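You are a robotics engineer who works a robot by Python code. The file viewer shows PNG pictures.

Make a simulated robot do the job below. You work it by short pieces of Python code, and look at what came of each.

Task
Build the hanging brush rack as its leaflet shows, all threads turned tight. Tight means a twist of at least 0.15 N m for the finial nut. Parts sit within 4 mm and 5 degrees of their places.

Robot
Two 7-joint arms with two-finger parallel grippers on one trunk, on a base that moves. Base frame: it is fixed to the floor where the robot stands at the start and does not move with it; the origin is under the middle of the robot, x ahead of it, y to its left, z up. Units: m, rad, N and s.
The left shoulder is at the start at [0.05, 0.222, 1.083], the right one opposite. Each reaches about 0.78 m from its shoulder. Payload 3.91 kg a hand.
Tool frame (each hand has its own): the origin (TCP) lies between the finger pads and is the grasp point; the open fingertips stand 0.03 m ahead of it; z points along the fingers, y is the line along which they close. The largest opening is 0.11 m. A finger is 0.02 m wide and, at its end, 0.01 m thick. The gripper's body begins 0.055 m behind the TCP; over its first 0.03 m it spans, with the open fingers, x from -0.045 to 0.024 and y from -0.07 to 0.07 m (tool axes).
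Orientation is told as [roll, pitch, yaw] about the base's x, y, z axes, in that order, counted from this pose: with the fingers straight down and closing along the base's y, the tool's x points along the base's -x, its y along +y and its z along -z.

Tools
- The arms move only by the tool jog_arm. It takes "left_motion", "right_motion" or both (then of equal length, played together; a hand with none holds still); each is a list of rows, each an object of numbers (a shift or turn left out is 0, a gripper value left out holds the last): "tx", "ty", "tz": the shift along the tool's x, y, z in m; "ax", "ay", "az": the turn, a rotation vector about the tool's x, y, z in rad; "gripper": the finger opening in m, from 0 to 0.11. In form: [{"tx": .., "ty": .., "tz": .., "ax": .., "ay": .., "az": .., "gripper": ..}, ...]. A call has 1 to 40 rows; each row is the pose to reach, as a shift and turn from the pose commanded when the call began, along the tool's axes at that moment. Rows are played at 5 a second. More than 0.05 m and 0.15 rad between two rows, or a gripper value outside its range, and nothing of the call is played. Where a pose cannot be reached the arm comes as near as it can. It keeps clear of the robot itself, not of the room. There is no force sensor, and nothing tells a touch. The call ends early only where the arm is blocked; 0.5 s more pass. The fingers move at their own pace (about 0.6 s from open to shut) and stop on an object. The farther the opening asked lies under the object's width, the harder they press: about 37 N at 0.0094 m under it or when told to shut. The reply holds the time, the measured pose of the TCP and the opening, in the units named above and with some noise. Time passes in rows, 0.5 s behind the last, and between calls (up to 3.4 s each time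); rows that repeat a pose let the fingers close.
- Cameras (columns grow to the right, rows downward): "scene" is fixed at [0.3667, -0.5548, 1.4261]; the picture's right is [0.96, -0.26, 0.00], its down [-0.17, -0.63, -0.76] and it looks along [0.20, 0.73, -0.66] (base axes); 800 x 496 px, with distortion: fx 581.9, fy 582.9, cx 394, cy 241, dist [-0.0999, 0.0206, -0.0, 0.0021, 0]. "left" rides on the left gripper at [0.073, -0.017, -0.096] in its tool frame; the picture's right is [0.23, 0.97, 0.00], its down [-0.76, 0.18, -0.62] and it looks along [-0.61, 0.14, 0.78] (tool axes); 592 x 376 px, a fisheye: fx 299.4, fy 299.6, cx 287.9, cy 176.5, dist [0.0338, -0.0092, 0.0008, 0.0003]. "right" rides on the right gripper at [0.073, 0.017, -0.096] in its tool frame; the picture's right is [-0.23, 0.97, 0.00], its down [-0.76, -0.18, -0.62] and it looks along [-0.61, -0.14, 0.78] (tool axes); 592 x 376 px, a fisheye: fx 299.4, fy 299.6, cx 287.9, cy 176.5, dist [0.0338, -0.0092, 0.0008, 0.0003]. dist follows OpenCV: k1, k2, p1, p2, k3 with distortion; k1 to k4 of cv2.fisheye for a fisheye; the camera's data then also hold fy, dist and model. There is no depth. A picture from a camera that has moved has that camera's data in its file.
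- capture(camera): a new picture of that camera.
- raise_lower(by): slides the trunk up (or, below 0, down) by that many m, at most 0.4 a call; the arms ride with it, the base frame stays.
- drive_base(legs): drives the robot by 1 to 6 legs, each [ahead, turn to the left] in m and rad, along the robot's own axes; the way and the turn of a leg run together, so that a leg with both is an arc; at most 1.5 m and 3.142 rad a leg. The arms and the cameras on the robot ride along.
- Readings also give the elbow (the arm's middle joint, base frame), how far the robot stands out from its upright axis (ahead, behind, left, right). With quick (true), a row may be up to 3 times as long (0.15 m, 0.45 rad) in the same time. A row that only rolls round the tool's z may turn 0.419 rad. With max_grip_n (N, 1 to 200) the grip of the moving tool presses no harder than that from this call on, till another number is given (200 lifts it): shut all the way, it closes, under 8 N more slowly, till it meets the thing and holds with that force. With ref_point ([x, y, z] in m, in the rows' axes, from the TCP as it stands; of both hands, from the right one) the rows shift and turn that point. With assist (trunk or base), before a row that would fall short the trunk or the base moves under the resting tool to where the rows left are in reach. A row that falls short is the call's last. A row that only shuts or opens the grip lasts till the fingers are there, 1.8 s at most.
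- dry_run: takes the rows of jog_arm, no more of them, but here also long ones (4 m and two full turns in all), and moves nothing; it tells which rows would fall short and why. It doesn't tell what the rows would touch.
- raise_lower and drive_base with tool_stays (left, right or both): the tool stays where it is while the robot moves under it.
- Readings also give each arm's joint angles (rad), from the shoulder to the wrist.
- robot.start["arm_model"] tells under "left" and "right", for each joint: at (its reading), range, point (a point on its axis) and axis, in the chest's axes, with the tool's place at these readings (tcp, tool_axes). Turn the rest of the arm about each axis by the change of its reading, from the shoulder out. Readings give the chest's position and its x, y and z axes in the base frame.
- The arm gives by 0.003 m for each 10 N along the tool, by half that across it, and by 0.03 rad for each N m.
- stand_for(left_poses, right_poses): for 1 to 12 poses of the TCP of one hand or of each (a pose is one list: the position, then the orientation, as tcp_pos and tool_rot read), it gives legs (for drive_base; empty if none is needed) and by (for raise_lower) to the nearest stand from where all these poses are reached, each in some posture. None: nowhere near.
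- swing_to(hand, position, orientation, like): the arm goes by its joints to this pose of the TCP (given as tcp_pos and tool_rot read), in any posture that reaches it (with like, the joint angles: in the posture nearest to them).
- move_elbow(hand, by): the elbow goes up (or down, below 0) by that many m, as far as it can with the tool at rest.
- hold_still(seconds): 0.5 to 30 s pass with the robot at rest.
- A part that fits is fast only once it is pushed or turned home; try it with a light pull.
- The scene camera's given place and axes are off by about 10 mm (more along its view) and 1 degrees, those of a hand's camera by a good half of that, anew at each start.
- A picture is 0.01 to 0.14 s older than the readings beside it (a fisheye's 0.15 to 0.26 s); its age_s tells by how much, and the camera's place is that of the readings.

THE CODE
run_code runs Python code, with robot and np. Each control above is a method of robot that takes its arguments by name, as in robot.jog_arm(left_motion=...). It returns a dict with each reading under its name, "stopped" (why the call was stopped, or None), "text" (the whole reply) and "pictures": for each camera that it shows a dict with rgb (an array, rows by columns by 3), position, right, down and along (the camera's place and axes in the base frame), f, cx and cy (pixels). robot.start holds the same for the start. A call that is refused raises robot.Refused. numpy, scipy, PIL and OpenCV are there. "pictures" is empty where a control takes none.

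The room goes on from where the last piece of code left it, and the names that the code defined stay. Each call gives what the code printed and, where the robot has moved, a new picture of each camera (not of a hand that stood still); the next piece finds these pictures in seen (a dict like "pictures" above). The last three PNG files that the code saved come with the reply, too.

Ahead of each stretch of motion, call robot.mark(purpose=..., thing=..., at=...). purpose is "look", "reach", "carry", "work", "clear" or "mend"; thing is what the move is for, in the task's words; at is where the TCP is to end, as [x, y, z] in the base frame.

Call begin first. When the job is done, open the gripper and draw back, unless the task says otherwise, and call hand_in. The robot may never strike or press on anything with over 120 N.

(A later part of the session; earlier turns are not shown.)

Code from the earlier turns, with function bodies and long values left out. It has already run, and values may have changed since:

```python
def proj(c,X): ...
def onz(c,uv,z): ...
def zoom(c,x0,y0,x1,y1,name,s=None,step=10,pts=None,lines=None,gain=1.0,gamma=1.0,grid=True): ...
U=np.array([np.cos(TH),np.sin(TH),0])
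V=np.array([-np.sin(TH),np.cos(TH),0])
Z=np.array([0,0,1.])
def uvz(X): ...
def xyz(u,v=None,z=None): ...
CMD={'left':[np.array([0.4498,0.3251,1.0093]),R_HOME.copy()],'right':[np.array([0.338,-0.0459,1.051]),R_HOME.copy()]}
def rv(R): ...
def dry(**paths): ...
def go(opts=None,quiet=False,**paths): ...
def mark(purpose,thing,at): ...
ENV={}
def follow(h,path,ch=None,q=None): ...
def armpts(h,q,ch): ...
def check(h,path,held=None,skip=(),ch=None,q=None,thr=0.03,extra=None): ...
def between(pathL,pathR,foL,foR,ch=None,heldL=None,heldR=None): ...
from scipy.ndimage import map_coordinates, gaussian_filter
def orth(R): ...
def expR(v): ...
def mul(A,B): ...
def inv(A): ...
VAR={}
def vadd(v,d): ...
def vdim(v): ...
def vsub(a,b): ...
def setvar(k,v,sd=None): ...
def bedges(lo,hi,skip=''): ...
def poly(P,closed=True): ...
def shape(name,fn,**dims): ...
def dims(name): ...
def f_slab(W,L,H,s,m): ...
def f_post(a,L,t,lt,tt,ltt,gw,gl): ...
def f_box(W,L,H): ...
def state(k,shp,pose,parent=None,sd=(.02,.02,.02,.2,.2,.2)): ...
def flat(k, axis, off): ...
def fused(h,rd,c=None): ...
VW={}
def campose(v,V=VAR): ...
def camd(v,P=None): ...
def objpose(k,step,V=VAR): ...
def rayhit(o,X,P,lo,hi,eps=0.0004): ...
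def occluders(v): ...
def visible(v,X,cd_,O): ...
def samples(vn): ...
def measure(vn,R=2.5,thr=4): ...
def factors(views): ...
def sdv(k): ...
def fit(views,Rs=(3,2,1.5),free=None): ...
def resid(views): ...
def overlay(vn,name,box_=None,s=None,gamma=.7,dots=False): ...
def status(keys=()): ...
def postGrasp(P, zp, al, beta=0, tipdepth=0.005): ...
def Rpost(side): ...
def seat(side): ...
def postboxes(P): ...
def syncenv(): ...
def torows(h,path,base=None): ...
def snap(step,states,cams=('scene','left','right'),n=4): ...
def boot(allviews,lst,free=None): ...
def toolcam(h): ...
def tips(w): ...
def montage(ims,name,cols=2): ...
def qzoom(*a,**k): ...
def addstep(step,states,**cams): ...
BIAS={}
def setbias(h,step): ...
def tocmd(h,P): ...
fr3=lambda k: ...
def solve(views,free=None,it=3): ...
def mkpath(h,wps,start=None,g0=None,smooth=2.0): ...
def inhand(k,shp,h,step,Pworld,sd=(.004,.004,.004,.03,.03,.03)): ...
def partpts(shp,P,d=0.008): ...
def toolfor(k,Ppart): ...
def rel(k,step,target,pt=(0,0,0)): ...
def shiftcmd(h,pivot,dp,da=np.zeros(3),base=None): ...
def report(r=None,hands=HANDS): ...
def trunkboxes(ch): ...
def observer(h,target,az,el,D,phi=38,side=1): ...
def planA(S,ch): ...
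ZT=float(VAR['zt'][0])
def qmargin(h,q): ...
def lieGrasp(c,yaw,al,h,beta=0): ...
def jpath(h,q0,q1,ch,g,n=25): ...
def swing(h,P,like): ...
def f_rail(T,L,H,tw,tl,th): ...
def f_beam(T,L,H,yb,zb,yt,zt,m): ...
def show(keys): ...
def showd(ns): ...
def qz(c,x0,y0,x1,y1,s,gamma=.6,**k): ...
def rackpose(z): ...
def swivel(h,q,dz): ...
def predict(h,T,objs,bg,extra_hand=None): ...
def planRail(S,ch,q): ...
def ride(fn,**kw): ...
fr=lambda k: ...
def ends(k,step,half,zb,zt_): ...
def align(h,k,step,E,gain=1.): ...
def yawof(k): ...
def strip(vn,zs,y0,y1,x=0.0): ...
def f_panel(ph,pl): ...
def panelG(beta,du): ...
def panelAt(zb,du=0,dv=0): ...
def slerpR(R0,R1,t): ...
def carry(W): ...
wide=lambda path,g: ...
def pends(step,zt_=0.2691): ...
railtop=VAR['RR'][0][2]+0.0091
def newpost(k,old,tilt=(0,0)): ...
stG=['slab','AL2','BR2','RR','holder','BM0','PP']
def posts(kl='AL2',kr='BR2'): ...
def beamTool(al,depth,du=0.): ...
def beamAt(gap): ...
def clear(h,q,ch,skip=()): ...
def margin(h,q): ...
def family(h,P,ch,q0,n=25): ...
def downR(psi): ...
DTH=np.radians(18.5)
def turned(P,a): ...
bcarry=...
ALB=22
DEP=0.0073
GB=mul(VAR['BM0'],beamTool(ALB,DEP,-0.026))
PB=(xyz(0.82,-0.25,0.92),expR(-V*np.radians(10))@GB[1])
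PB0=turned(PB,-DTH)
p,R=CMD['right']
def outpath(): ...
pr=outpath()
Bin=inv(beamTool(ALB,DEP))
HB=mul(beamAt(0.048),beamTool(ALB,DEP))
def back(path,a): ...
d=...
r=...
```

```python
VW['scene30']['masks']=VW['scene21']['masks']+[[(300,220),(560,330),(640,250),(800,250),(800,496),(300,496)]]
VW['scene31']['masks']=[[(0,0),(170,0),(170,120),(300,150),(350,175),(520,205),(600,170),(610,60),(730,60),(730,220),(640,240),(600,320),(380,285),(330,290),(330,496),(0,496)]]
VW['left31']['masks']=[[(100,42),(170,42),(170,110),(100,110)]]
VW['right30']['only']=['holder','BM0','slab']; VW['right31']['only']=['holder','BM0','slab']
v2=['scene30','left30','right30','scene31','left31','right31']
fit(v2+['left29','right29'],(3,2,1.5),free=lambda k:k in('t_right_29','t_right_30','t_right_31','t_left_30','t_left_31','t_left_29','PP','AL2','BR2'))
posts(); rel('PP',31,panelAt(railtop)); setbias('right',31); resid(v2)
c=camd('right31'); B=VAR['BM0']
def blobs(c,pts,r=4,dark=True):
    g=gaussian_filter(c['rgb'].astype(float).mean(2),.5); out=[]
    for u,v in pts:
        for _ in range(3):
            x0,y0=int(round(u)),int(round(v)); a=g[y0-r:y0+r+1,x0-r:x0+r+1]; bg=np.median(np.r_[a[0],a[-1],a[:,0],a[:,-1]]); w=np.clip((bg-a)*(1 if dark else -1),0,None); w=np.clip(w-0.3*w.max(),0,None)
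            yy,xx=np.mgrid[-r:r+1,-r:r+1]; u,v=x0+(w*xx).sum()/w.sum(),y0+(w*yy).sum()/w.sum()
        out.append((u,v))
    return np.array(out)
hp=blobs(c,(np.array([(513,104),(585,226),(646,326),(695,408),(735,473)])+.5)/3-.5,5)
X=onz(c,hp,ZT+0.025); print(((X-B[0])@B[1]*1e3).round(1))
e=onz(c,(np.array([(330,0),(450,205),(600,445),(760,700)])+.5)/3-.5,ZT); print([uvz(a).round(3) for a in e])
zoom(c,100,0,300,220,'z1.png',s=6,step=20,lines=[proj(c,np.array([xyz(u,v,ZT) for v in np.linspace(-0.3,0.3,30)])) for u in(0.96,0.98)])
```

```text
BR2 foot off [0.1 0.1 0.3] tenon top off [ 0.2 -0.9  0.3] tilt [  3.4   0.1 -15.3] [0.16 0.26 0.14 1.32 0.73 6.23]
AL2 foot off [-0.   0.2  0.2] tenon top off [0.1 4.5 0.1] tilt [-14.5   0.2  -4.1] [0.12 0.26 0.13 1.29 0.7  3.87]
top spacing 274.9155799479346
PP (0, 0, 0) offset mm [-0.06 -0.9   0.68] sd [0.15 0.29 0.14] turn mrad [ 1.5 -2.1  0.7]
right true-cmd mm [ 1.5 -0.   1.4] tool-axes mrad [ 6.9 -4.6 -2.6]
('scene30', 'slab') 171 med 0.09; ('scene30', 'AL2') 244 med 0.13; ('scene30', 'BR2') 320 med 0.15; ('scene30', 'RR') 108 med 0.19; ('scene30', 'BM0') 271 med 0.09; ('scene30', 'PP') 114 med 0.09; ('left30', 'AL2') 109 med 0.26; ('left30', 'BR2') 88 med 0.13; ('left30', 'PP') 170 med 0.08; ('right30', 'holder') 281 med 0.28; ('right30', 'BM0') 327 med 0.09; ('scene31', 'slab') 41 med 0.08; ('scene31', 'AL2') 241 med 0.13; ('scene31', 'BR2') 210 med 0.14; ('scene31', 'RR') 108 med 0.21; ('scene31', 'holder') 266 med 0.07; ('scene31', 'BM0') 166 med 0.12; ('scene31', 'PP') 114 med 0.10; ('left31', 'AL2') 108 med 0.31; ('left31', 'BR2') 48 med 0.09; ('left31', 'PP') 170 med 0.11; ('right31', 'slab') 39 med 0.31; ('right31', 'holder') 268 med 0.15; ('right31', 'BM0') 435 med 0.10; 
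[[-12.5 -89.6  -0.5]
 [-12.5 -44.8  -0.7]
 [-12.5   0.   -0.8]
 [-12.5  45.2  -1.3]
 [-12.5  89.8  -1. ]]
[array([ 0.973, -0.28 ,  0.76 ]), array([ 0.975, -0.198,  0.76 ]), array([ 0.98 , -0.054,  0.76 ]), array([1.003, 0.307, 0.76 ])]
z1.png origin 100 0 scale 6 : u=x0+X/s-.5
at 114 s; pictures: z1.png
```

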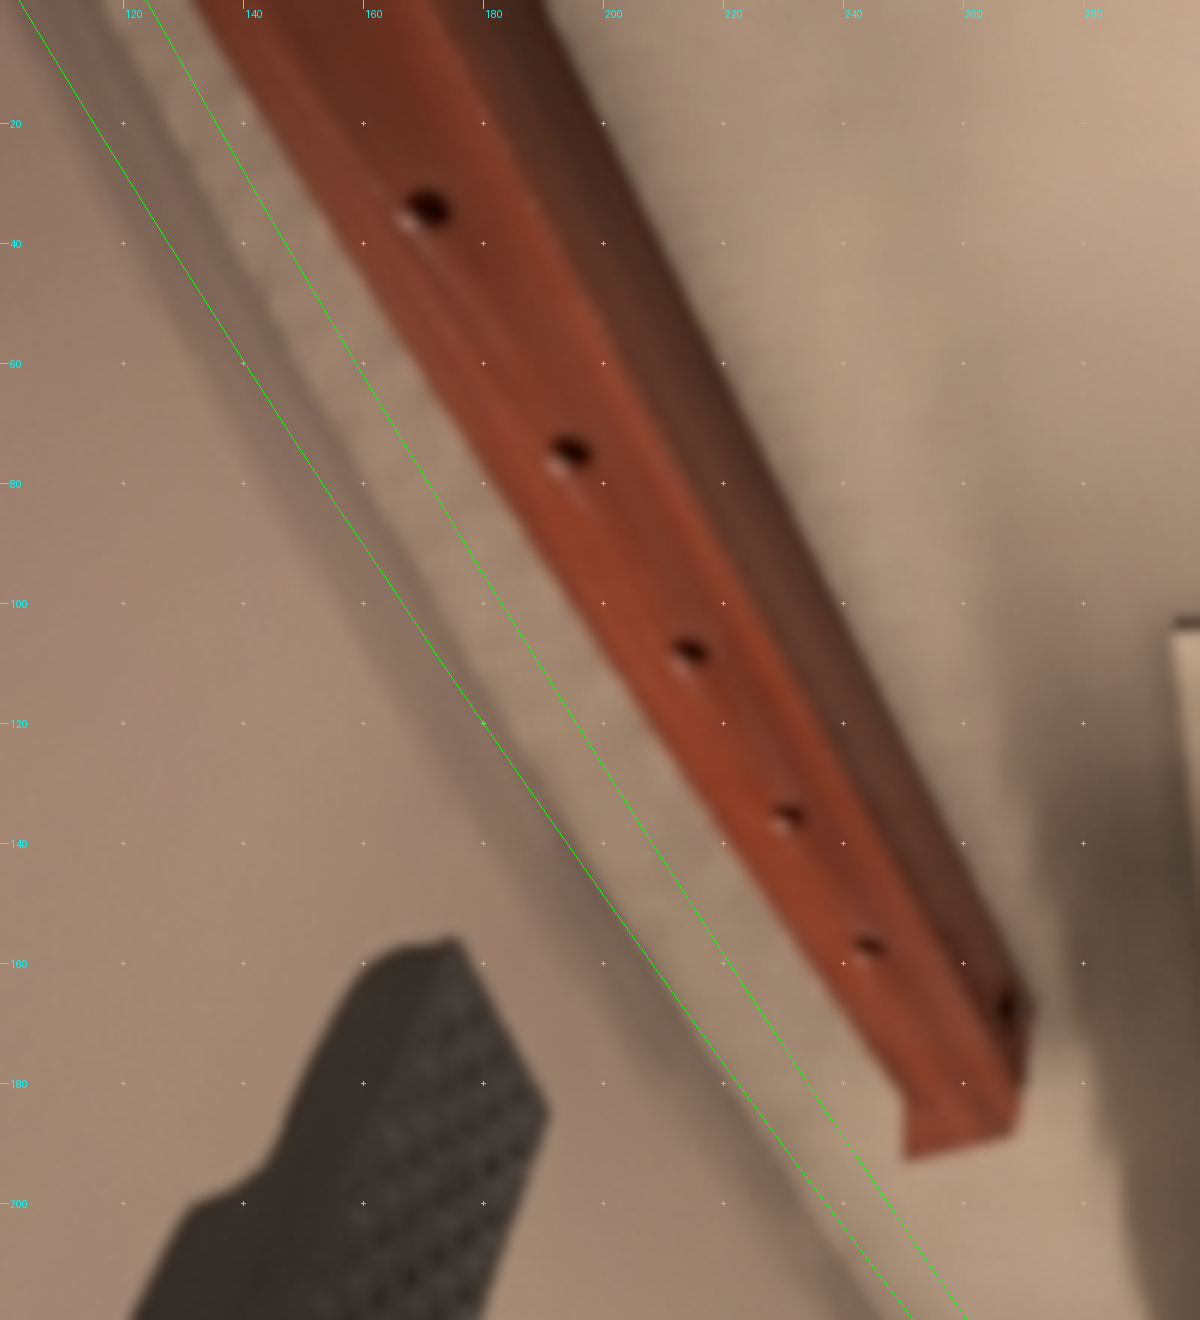

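```python
CG=tocmd('right',GB); zt=CG[1][:,2]
pg=mkpath('right',[dict(p=CG[0]-0.045*zt-0.003*U,R=CG[1],v=0.028,w=.07),dict(p=CG[0]-0.003*zt,v=0.012)],smooth=2); pg+=[pg[-1]]
check('right',[(a+BIAS['right'][0],b@BIAS['right'][1],g) for a,b,g in pg],thr=0.04); d=dry(right=pg)
if 'every row' in d['text']:
    r=go(right=pg)
    vs=snap(32,stG)
    VW['scene32']['only']=['holder']; VW['scene32']['masks']=[[(0,0),(800,0),(800,290),(0,290)]]; VW['right32']['only']=['holder','BM0','slab']; VW['left32']['masks']=VW['left31']['masks']
    fit(vs,(3,2,1.5),free=lambda k:k in('t_right_32','t_left_32'))
    setbias('right',32); T=VAR['t_right_32']; print('true-GB',uvz(T[0]-GB[0])*1e3,uvz(rv(T[1]@GB[1].T))*1e3,sdv('t_right_32'))
    overlay('right32','o2.png',None,3)
```

```text
right 11 rows; near: {'finger-wall': (11.0, 9), 'body-wall': (3.6, 9), 'wrist-wall': (23.0, 9), 'arm-wall': (24.5, 10), 'finger-beam': (4.8, 8), 'finger-table': (20.4, 9)}
   ik err max 0.0000 q end [ 1.47  1.22 -1.61  0.73  2.04 -1.4  -1.46] elbow [ 0.607 -0.277  1.021]
dry 11 rows: every row is in reach
t 116.3 stopped None base [0.1491, 0.0423, 1.068] chest [0.1503, 0.0423, 1.0341]
right uvz [ 0.8883 -0.1659  0.812 ] meas-cmd mm [ 2.5 -0.8  1.3] mrad [ 4.  -8.1 -2.5] | fk-cmd [ 1.8 -0.3  2. ] [ 4.4 -7.9 -1.2] w 0.094
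   q [1.461, 1.22, -1.597, 0.728, 2.026, -1.403, -1.461] elbow [ 0.608 -0.276  1.023]
   chest lean (x up, y up) mrad 0.0 0.0
right true-cmd mm [1.9 0.8 2.5] tool-axes mrad [ 8.  -5.6 -3.2]
true-GB [ 0.4355 -0.319   3.8588] [ 1.0387 -1.1503  0.1956] [0.33 0.79 0.24 1.61 2.19 1.04]
at 116 s; pictures: scene, right, o2.png
```

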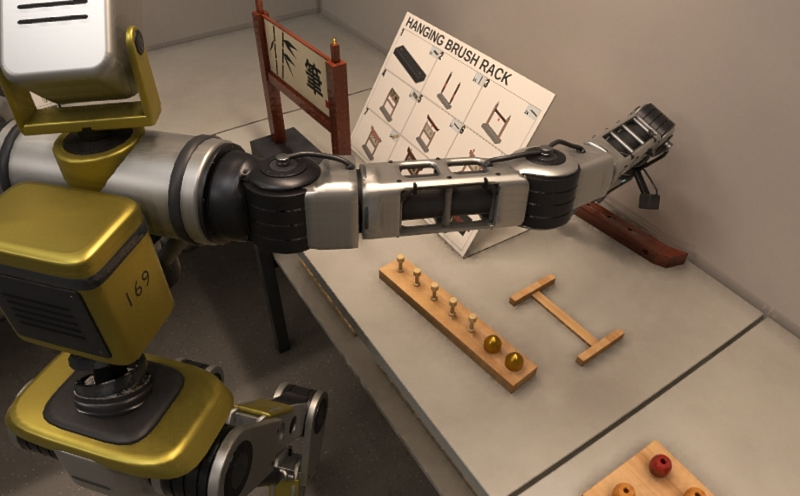

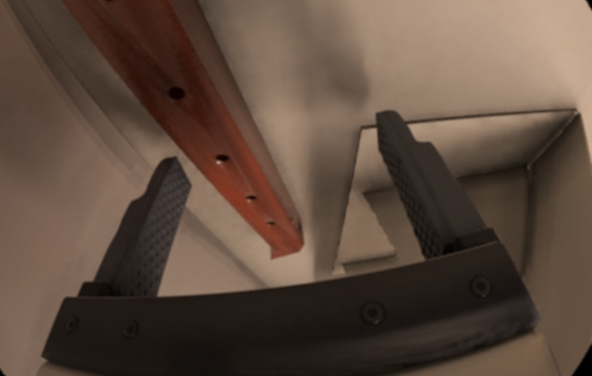

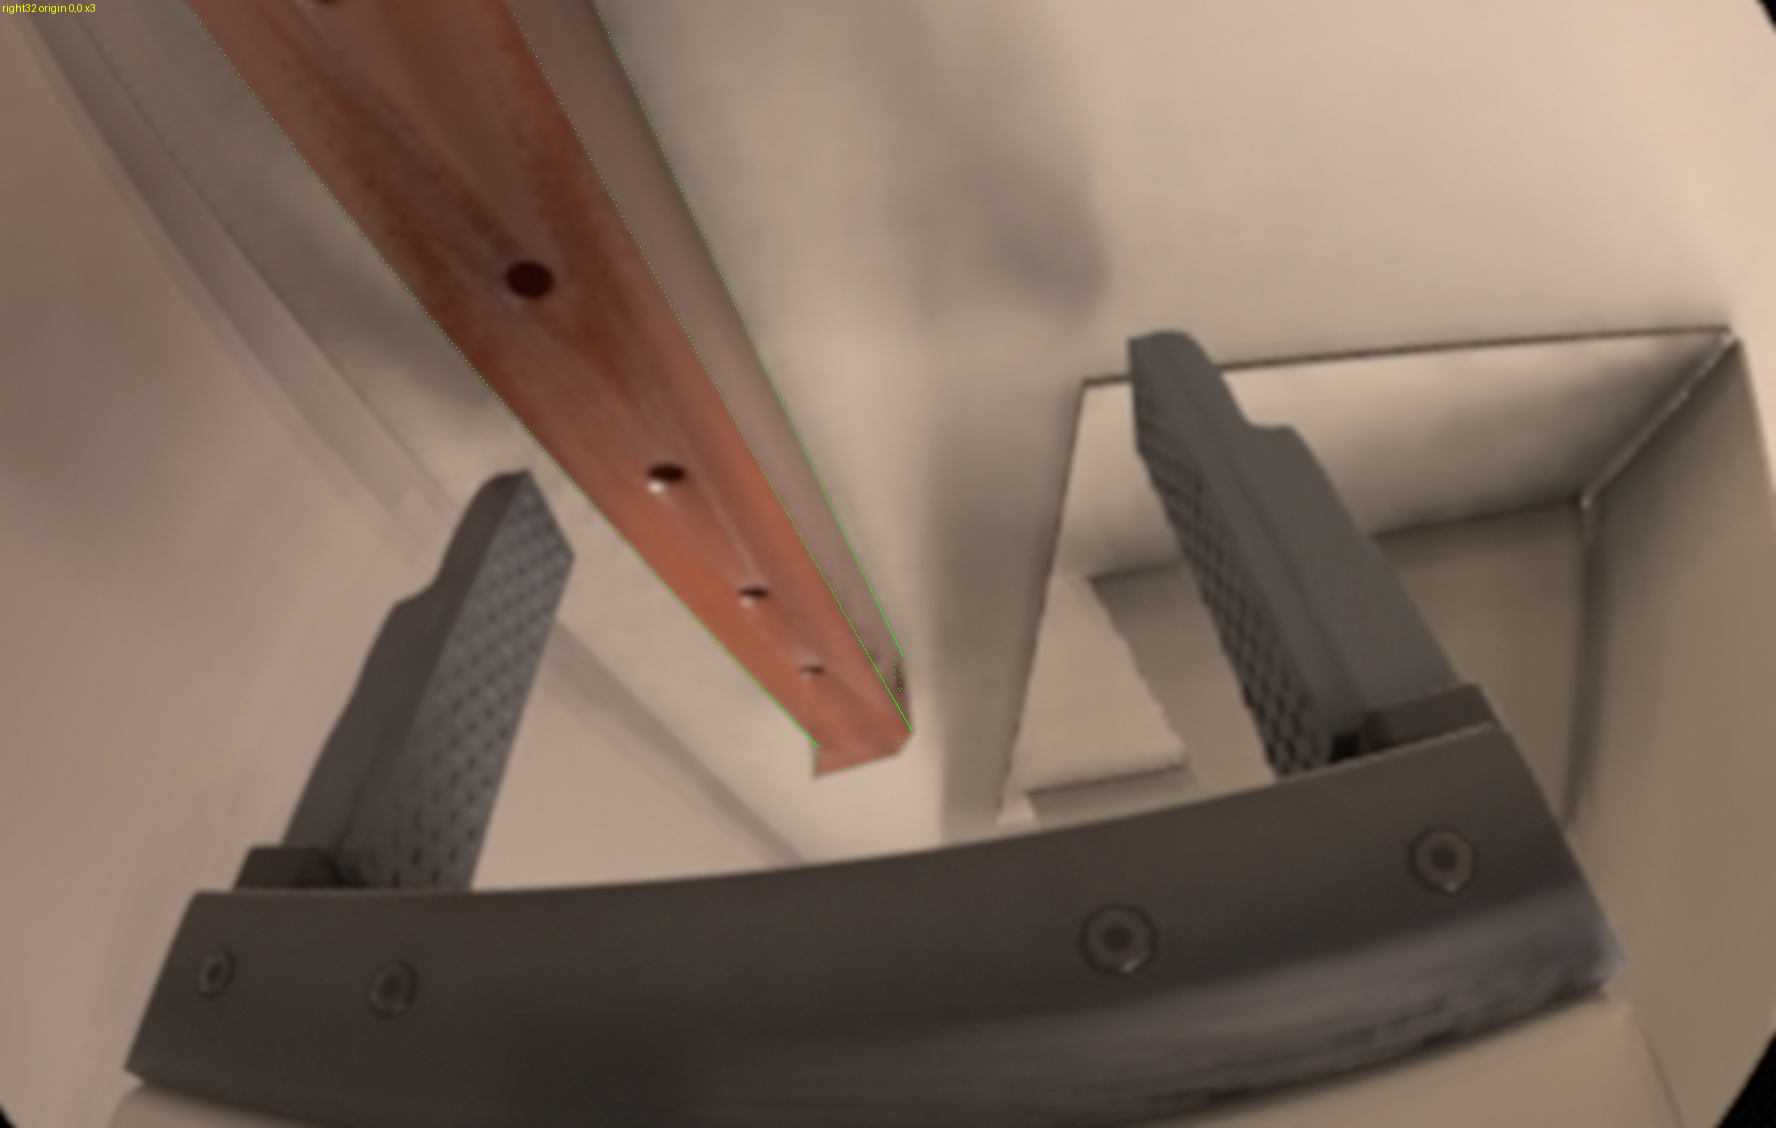

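```python
p,R=CMD['right']; p1=p-0.0039*Z+0.0003*V
r=go(dict(max_grip_n=37),right=[(p-0.0022*Z,R,0.094),(p1,R,0.094),(p1,R,0.094),(p1,R,0.094),(p1,R,0.0)])
stH=['slab','AL2','BR2','RR','holder','PP']
vs=snap(33,stH+['Bm'] if False else stH)
inhand('Bm','beam','right',33,mul(VAR['t_right_33'],Bin),sd=(.003,.001,.003,.02,.03,.02))
for v in vs: VW[v]['states']=stH+['Bm']
VW['scene33']['only']=['holder','Bm']; VW['scene33']['masks']=[[(0,0),(800,0),(800,215),(600,215),(560,240),(0,260)]]; VW['right33']['only']=['Bm']; VW['left33']['masks']=VW['left31']['masks']
fit(vs,(5,4,3,2,1.5),free=lambda k:k in('t_right_33','t_left_33','Bm'))
def tipdepth(k):
    Pi=inv(VAR[k]); return [(Pi[0]+Pi[1]@np.array([x,y,.03]))[0]*1e3+12.5 for x in(.01,-.01) for y in(.015,-.015)]
print('in hand',VAR['Bm'][0]*1e3,'vs plan',Bin[0]*1e3,'rot',rv(VAR['Bm'][1]@Bin[1].T)*1e3,'tip depths',np.round(tipdepth('Bm'),1)); print(uvz(objpose('Bm',33)[0]))
overlay('right33','o2.png',None,3)
```

```text
t 118.3 stopped None base [0.1491, 0.0423, 1.068] chest [0.1501, 0.0422, 1.0341]
right uvz [ 0.8894 -0.167   0.8101] meas-cmd mm [ 3.6 -2.2  3.3] mrad [ 5.9 -6.2 -0.7] | fk-cmd [ 1.7 -0.4  2.7] [ 6.5 -8.1  1.3] w 0.0301
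   q [1.449, 1.216, -1.593, 0.721, 2.032, -1.398, -1.47] elbow [ 0.607 -0.277  1.02 ]
   chest lean (x up, y up) mrad 0.2 -0.2
in hand [ 5.8428 -0.3847 37.4536] vs plan [ 7.1812  0.     36.7473] rot [13.7224  1.128  -0.3138] tip depths [ 7.   7.3 -0.6 -0.2]
[ 0.8883 -0.1568  0.7723]
at 118 s; pictures: scene, right, o2.png
```

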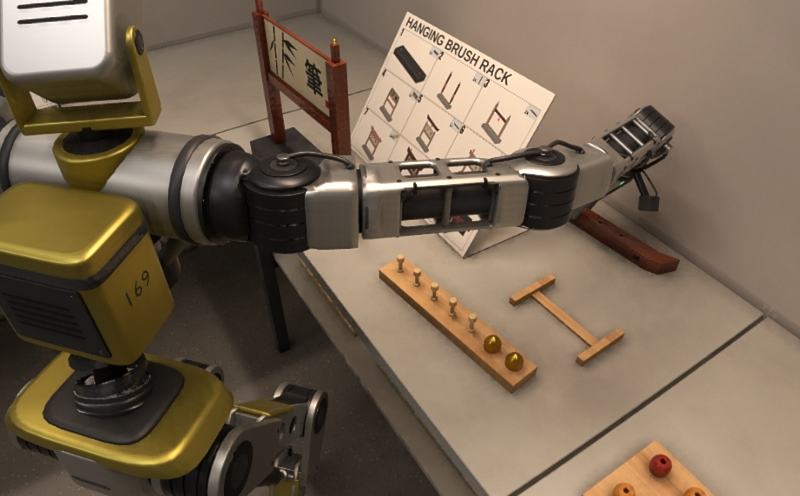

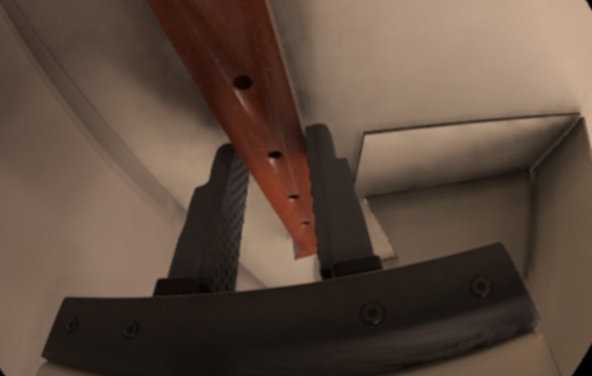

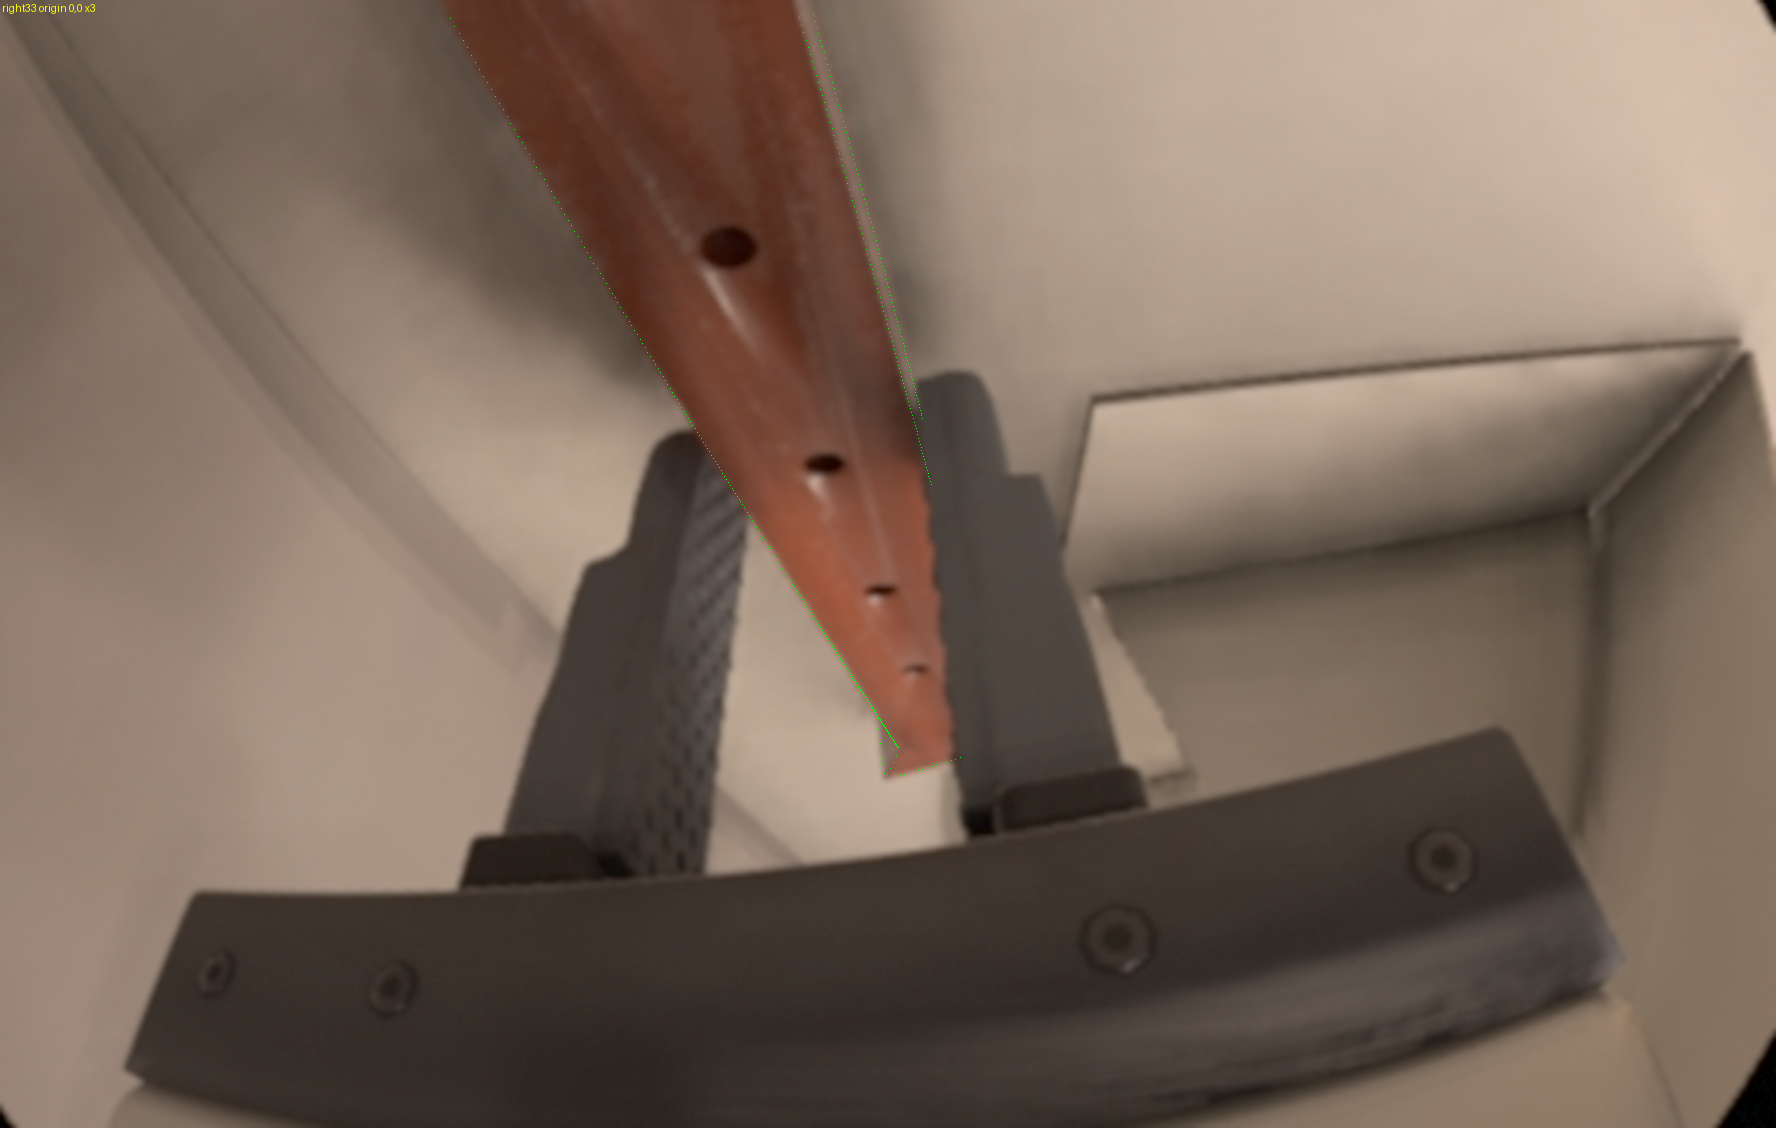

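```python
r=robot.capture(camera='right'); print({k:v for k,v in r.items() if k not in('pictures','text')})
ENV.pop('beam',None)
def bpose(gapL,gapR,du=0,dv=0):
    """beam with its underside gapL / gapR above the left / right shoulder"""
    P=beamAt((gapL+gapR)/2); return (P[0]+du*U+dv*V,expR(P[1][:,0]*np.arcsin((gapL-gapR)/0.2696))@P[1])
HB=tocmd('right',toolfor('Bm',bpose(0.047,0.061,0,0.0035))); heldB=partpts('beam',VAR['Bm'])
pc=bcarry(*CMD['right'],HB); pc=[(a,b,0.0) for a,b,g in pc]
fc=check('right',wide(pc,.03),held=heldB,thr=0.05); print([round(float(f[0][5]),2) for f in fc]); dry(right=pc)
pl=[(*CMD['left'],.11)]; between(pl,wide(pc,.03),follow('left',pl),fc,heldR=heldB)
```

```text
{'stopped': None, 'taken': ''}
right 26 rows; near: {'finger-table': (17.2, 0), 'finger-wall': (44.1, 0), 'body-wall': (4.6, 0), 'wrist-wall': (23.0, 0), 'arm-wall': (24.9, 0), 'held-table': (-1.5, 0), 'held-wall': (47.0, 0), 'body-leaflet': (36.5, 5), 'held-leaflet': (34.8, 9), 'finger-leaflet': (45.5, 9), 'body-postRtop': (40.2, 19), 'held-postLtop': (6.2, 25), 'held-postRtop': (19.8, 25), 'finger-panelI': (40.9, 25), 'held-postL': (43.7, 25), 'held-panelI': (44.0, 25)}
   ik err max 0.0000 q end [ 2.39  0.18 -1.81  2.15  0.95 -1.97  0.45] elbow [ 0.516 -0.042  1.248]
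[-1.4, -1.43, -1.48, -1.55, -1.61, -1.66, -1.71, -1.76, -1.78, -1.78, -1.78, -1.78, -1.77, -1.76, -1.75, -1.76, -1.78, -1.8, -1.83, -1.88, -1.92, -1.97, -1.99, -2.0, -1.99, -1.97]
dry 26 rows: every row is in reach
between arms min 0.045 at row 23
at 118 s; pictures: scene
```

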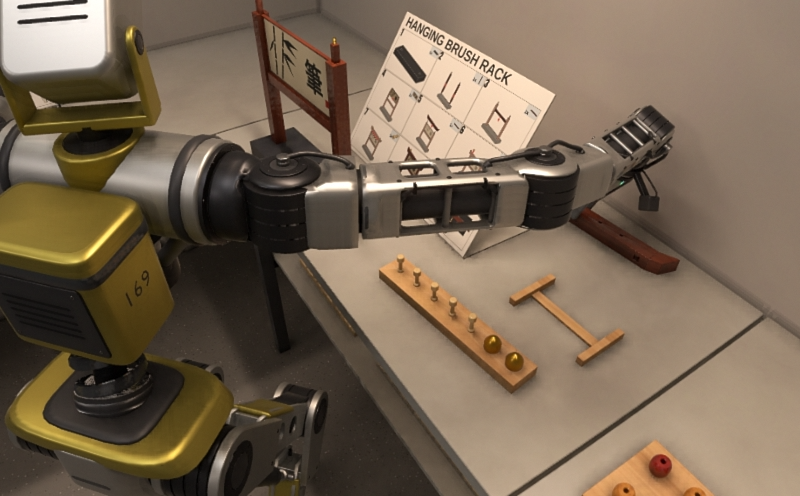

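```python
mark('carry','top beam',toolfor('Bm',bpose(0,0))[0])
p,R=CMD['right']
r=go(right=[(p+z*Z,R,0.0) for z in(0.002,0.007,0.014,0.02,0.02)])
vs=snap(34,stH+['Bm'],cams=('scene','right'))
VW['scene34']['only']=['holder','Bm']; VW['scene34']['masks']=[[(0,0),(800,0),(800,205),(600,205),(560,240),(0,260)]]; VW['right34']['only']=['Bm']
old=VAR['Bm']
fit(vs,(4,3,2,1.5),free=lambda k:k in('t_right_34','Bm'))
print('in hand change',(VAR['Bm'][0]-old[0])*1e3,rv(VAR['Bm'][1]@old[1].T)*1e3,'tip depths',np.round(tipdepth('Bm'),1)); print(uvz(objpose('Bm',34)[0]))
overlay('right34','o2.png',None,3)
```

```text
t 119.7 stopped None base [0.1491, 0.0423, 1.068] chest [0.1504, 0.0423, 1.0341]
right uvz [ 0.8894 -0.1644  0.8287] meas-cmd mm [3.6 0.4 1.9] mrad [ 5.8 -4.3  0. ] | fk-cmd [1.7 0.7 2.2] [ 5.  -5.8  1.6] w 0.0301
   q [1.496, 1.225, -1.578, 0.738, 1.993, -1.443, -1.44] elbow [ 0.606 -0.28   1.026]
   chest lean (x up, y up) mrad -0.2 0.2
in hand change [ 0.5035  0.2867 -0.6333] [-15.855    0.0736   6.5799] tip depths [ 7.6  7.5  0.1 -0. ]
[ 0.8882 -0.1561  0.792 ]
at 120 s; pictures: scene, right, o2.png
```

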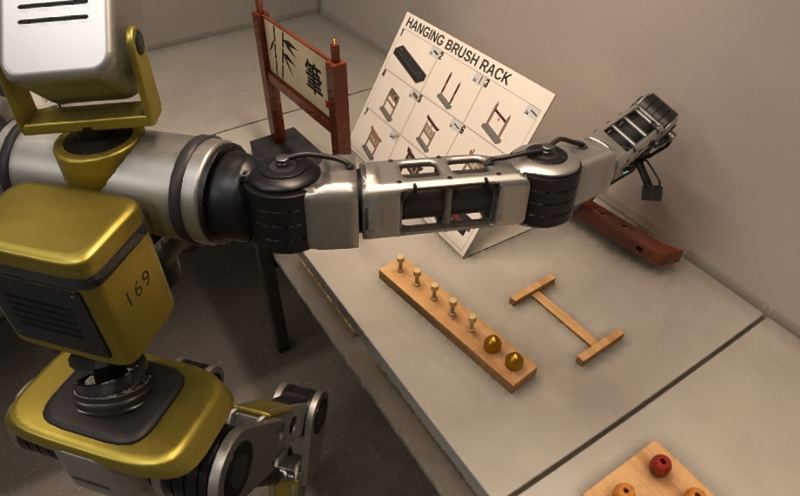

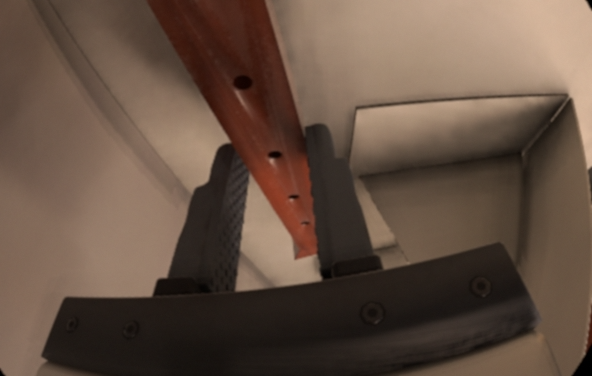

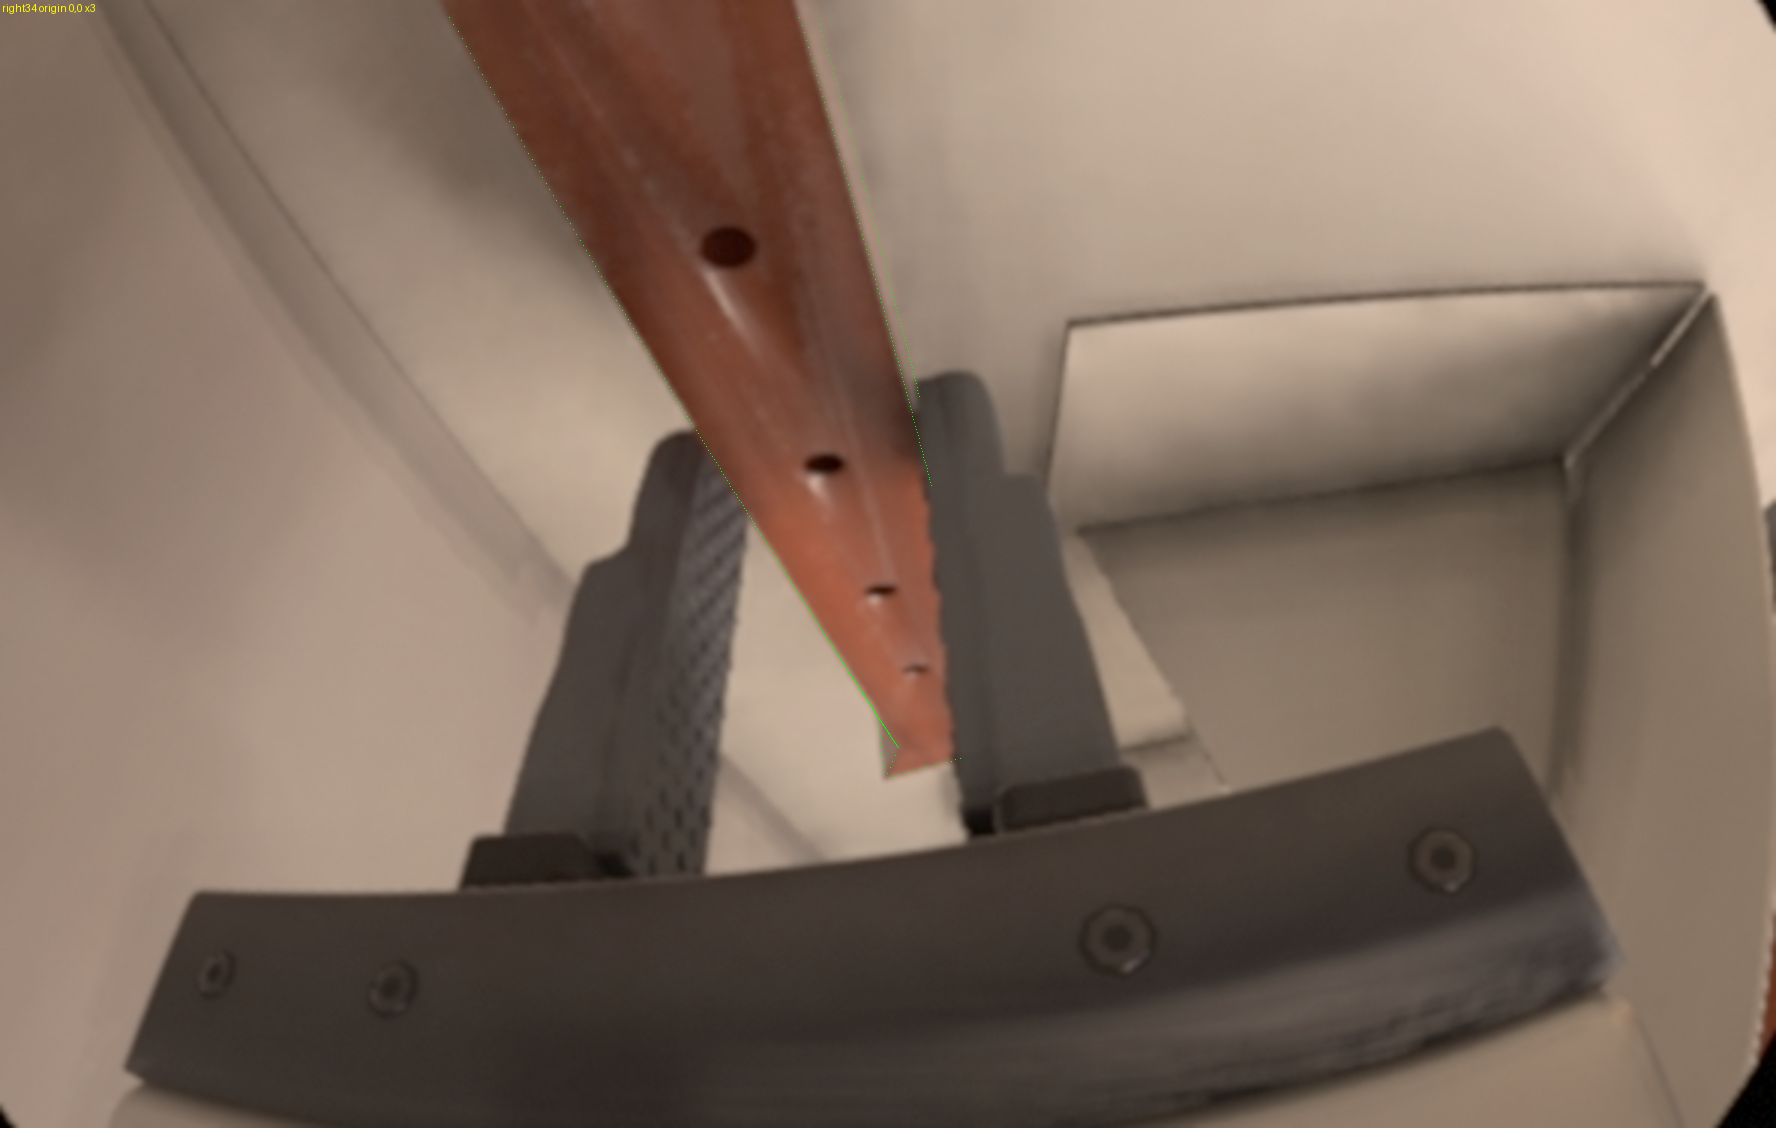

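```python
VAR['Bm']=(VAR['Bm'][0],Bin[1].copy())
HB=tocmd('right',toolfor('Bm',bpose(0.049,0.063,0,0.0035))); p,R=CMD['right']
pc=mkpath('right',[dict(p=p+0.06*Z-0.003*U-0.01*V,v=0.025),dict(p=xyz(0.87,-0.2,1.06),R=slerpR(R,HB[1],.18),v=.04),dict(p=xyz(0.77,-0.12,1.165),R=slerpR(R,HB[1],.42),v=.04,w=.1),dict(p=xyz(0.63,0.09,1.2),R=slerpR(R,HB[1],.7),v=.04,w=.1),dict(p=HB[0]+0.04*Z-0.015*V+0.015*U,R=slerpR(R,HB[1],.97),w=.1,v=.035),dict(p=HB[0]+0.01*Z,R=HB[1],v=0.022),dict(p=HB[0],v=0.01)],smooth=2.5); pc+=[pc[-1]]
fc=check('right',wide(pc,.03),held=heldB,thr=0.05); d=dry(right=pc)
if 'every row' in d['text']:
    r=go(right=pc)
    vs=snap(35,stH+['Bm'])
    for v in vs: overlay(v,f'o_{v[:2]}.png',None if v[0]!='s' else (200,0,480,250),3 if v[0]!='s' else 5)
```

```text
right 29 rows; near: {'finger-table': (39.7, 0), 'finger-wall': (44.3, 0), 'body-wall': (4.8, 0), 'wrist-wall': (23.2, 0), 'arm-wall': (25.0, 0), 'held-table': (21.0, 0), 'held-wall': (47.2, 0), 'body-leaflet': (34.6, 5), 'held-leaflet': (35.2, 9), 'finger-leaflet': (45.5, 9), 'body-postRtop': (40.4, 20), 'held-postLtop': (9.2, 27), 'held-postRtop': (21.5, 27), 'finger-panelI': (43.0, 27), 'held-postL': (46.8, 27), 'held-panelI': (47.0, 27)}
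   ik err max 0.0000 q end [ 2.44  0.17 -1.85  2.15  0.97 -1.94  0.48] elbow [ 0.508 -0.044  1.256]
dry 29 rows: every row is in reach
t 125.8 stopped None base [0.1491, 0.0423, 1.068] chest [0.1503, 0.0425, 1.0346]
right uvz [0.5052 0.2161 1.1337] meas-cmd mm [-0.3 -1.6  2.4] mrad [ 3.8 -6.8  0.7] | fk-cmd [-0.5 -0.6  1.2] [ 4.3 -5.5  1.8] w 0.0301
   q [2.555, 0.129, -1.939, 2.152, 1.051, -1.834, 0.553] elbow [ 0.481 -0.053  1.281]
   chest lean (x up, y up) mrad -0.2 -0.1
at 126 s; pictures: scene, right, o_sc.png, o_le.png, o_ri.png
```

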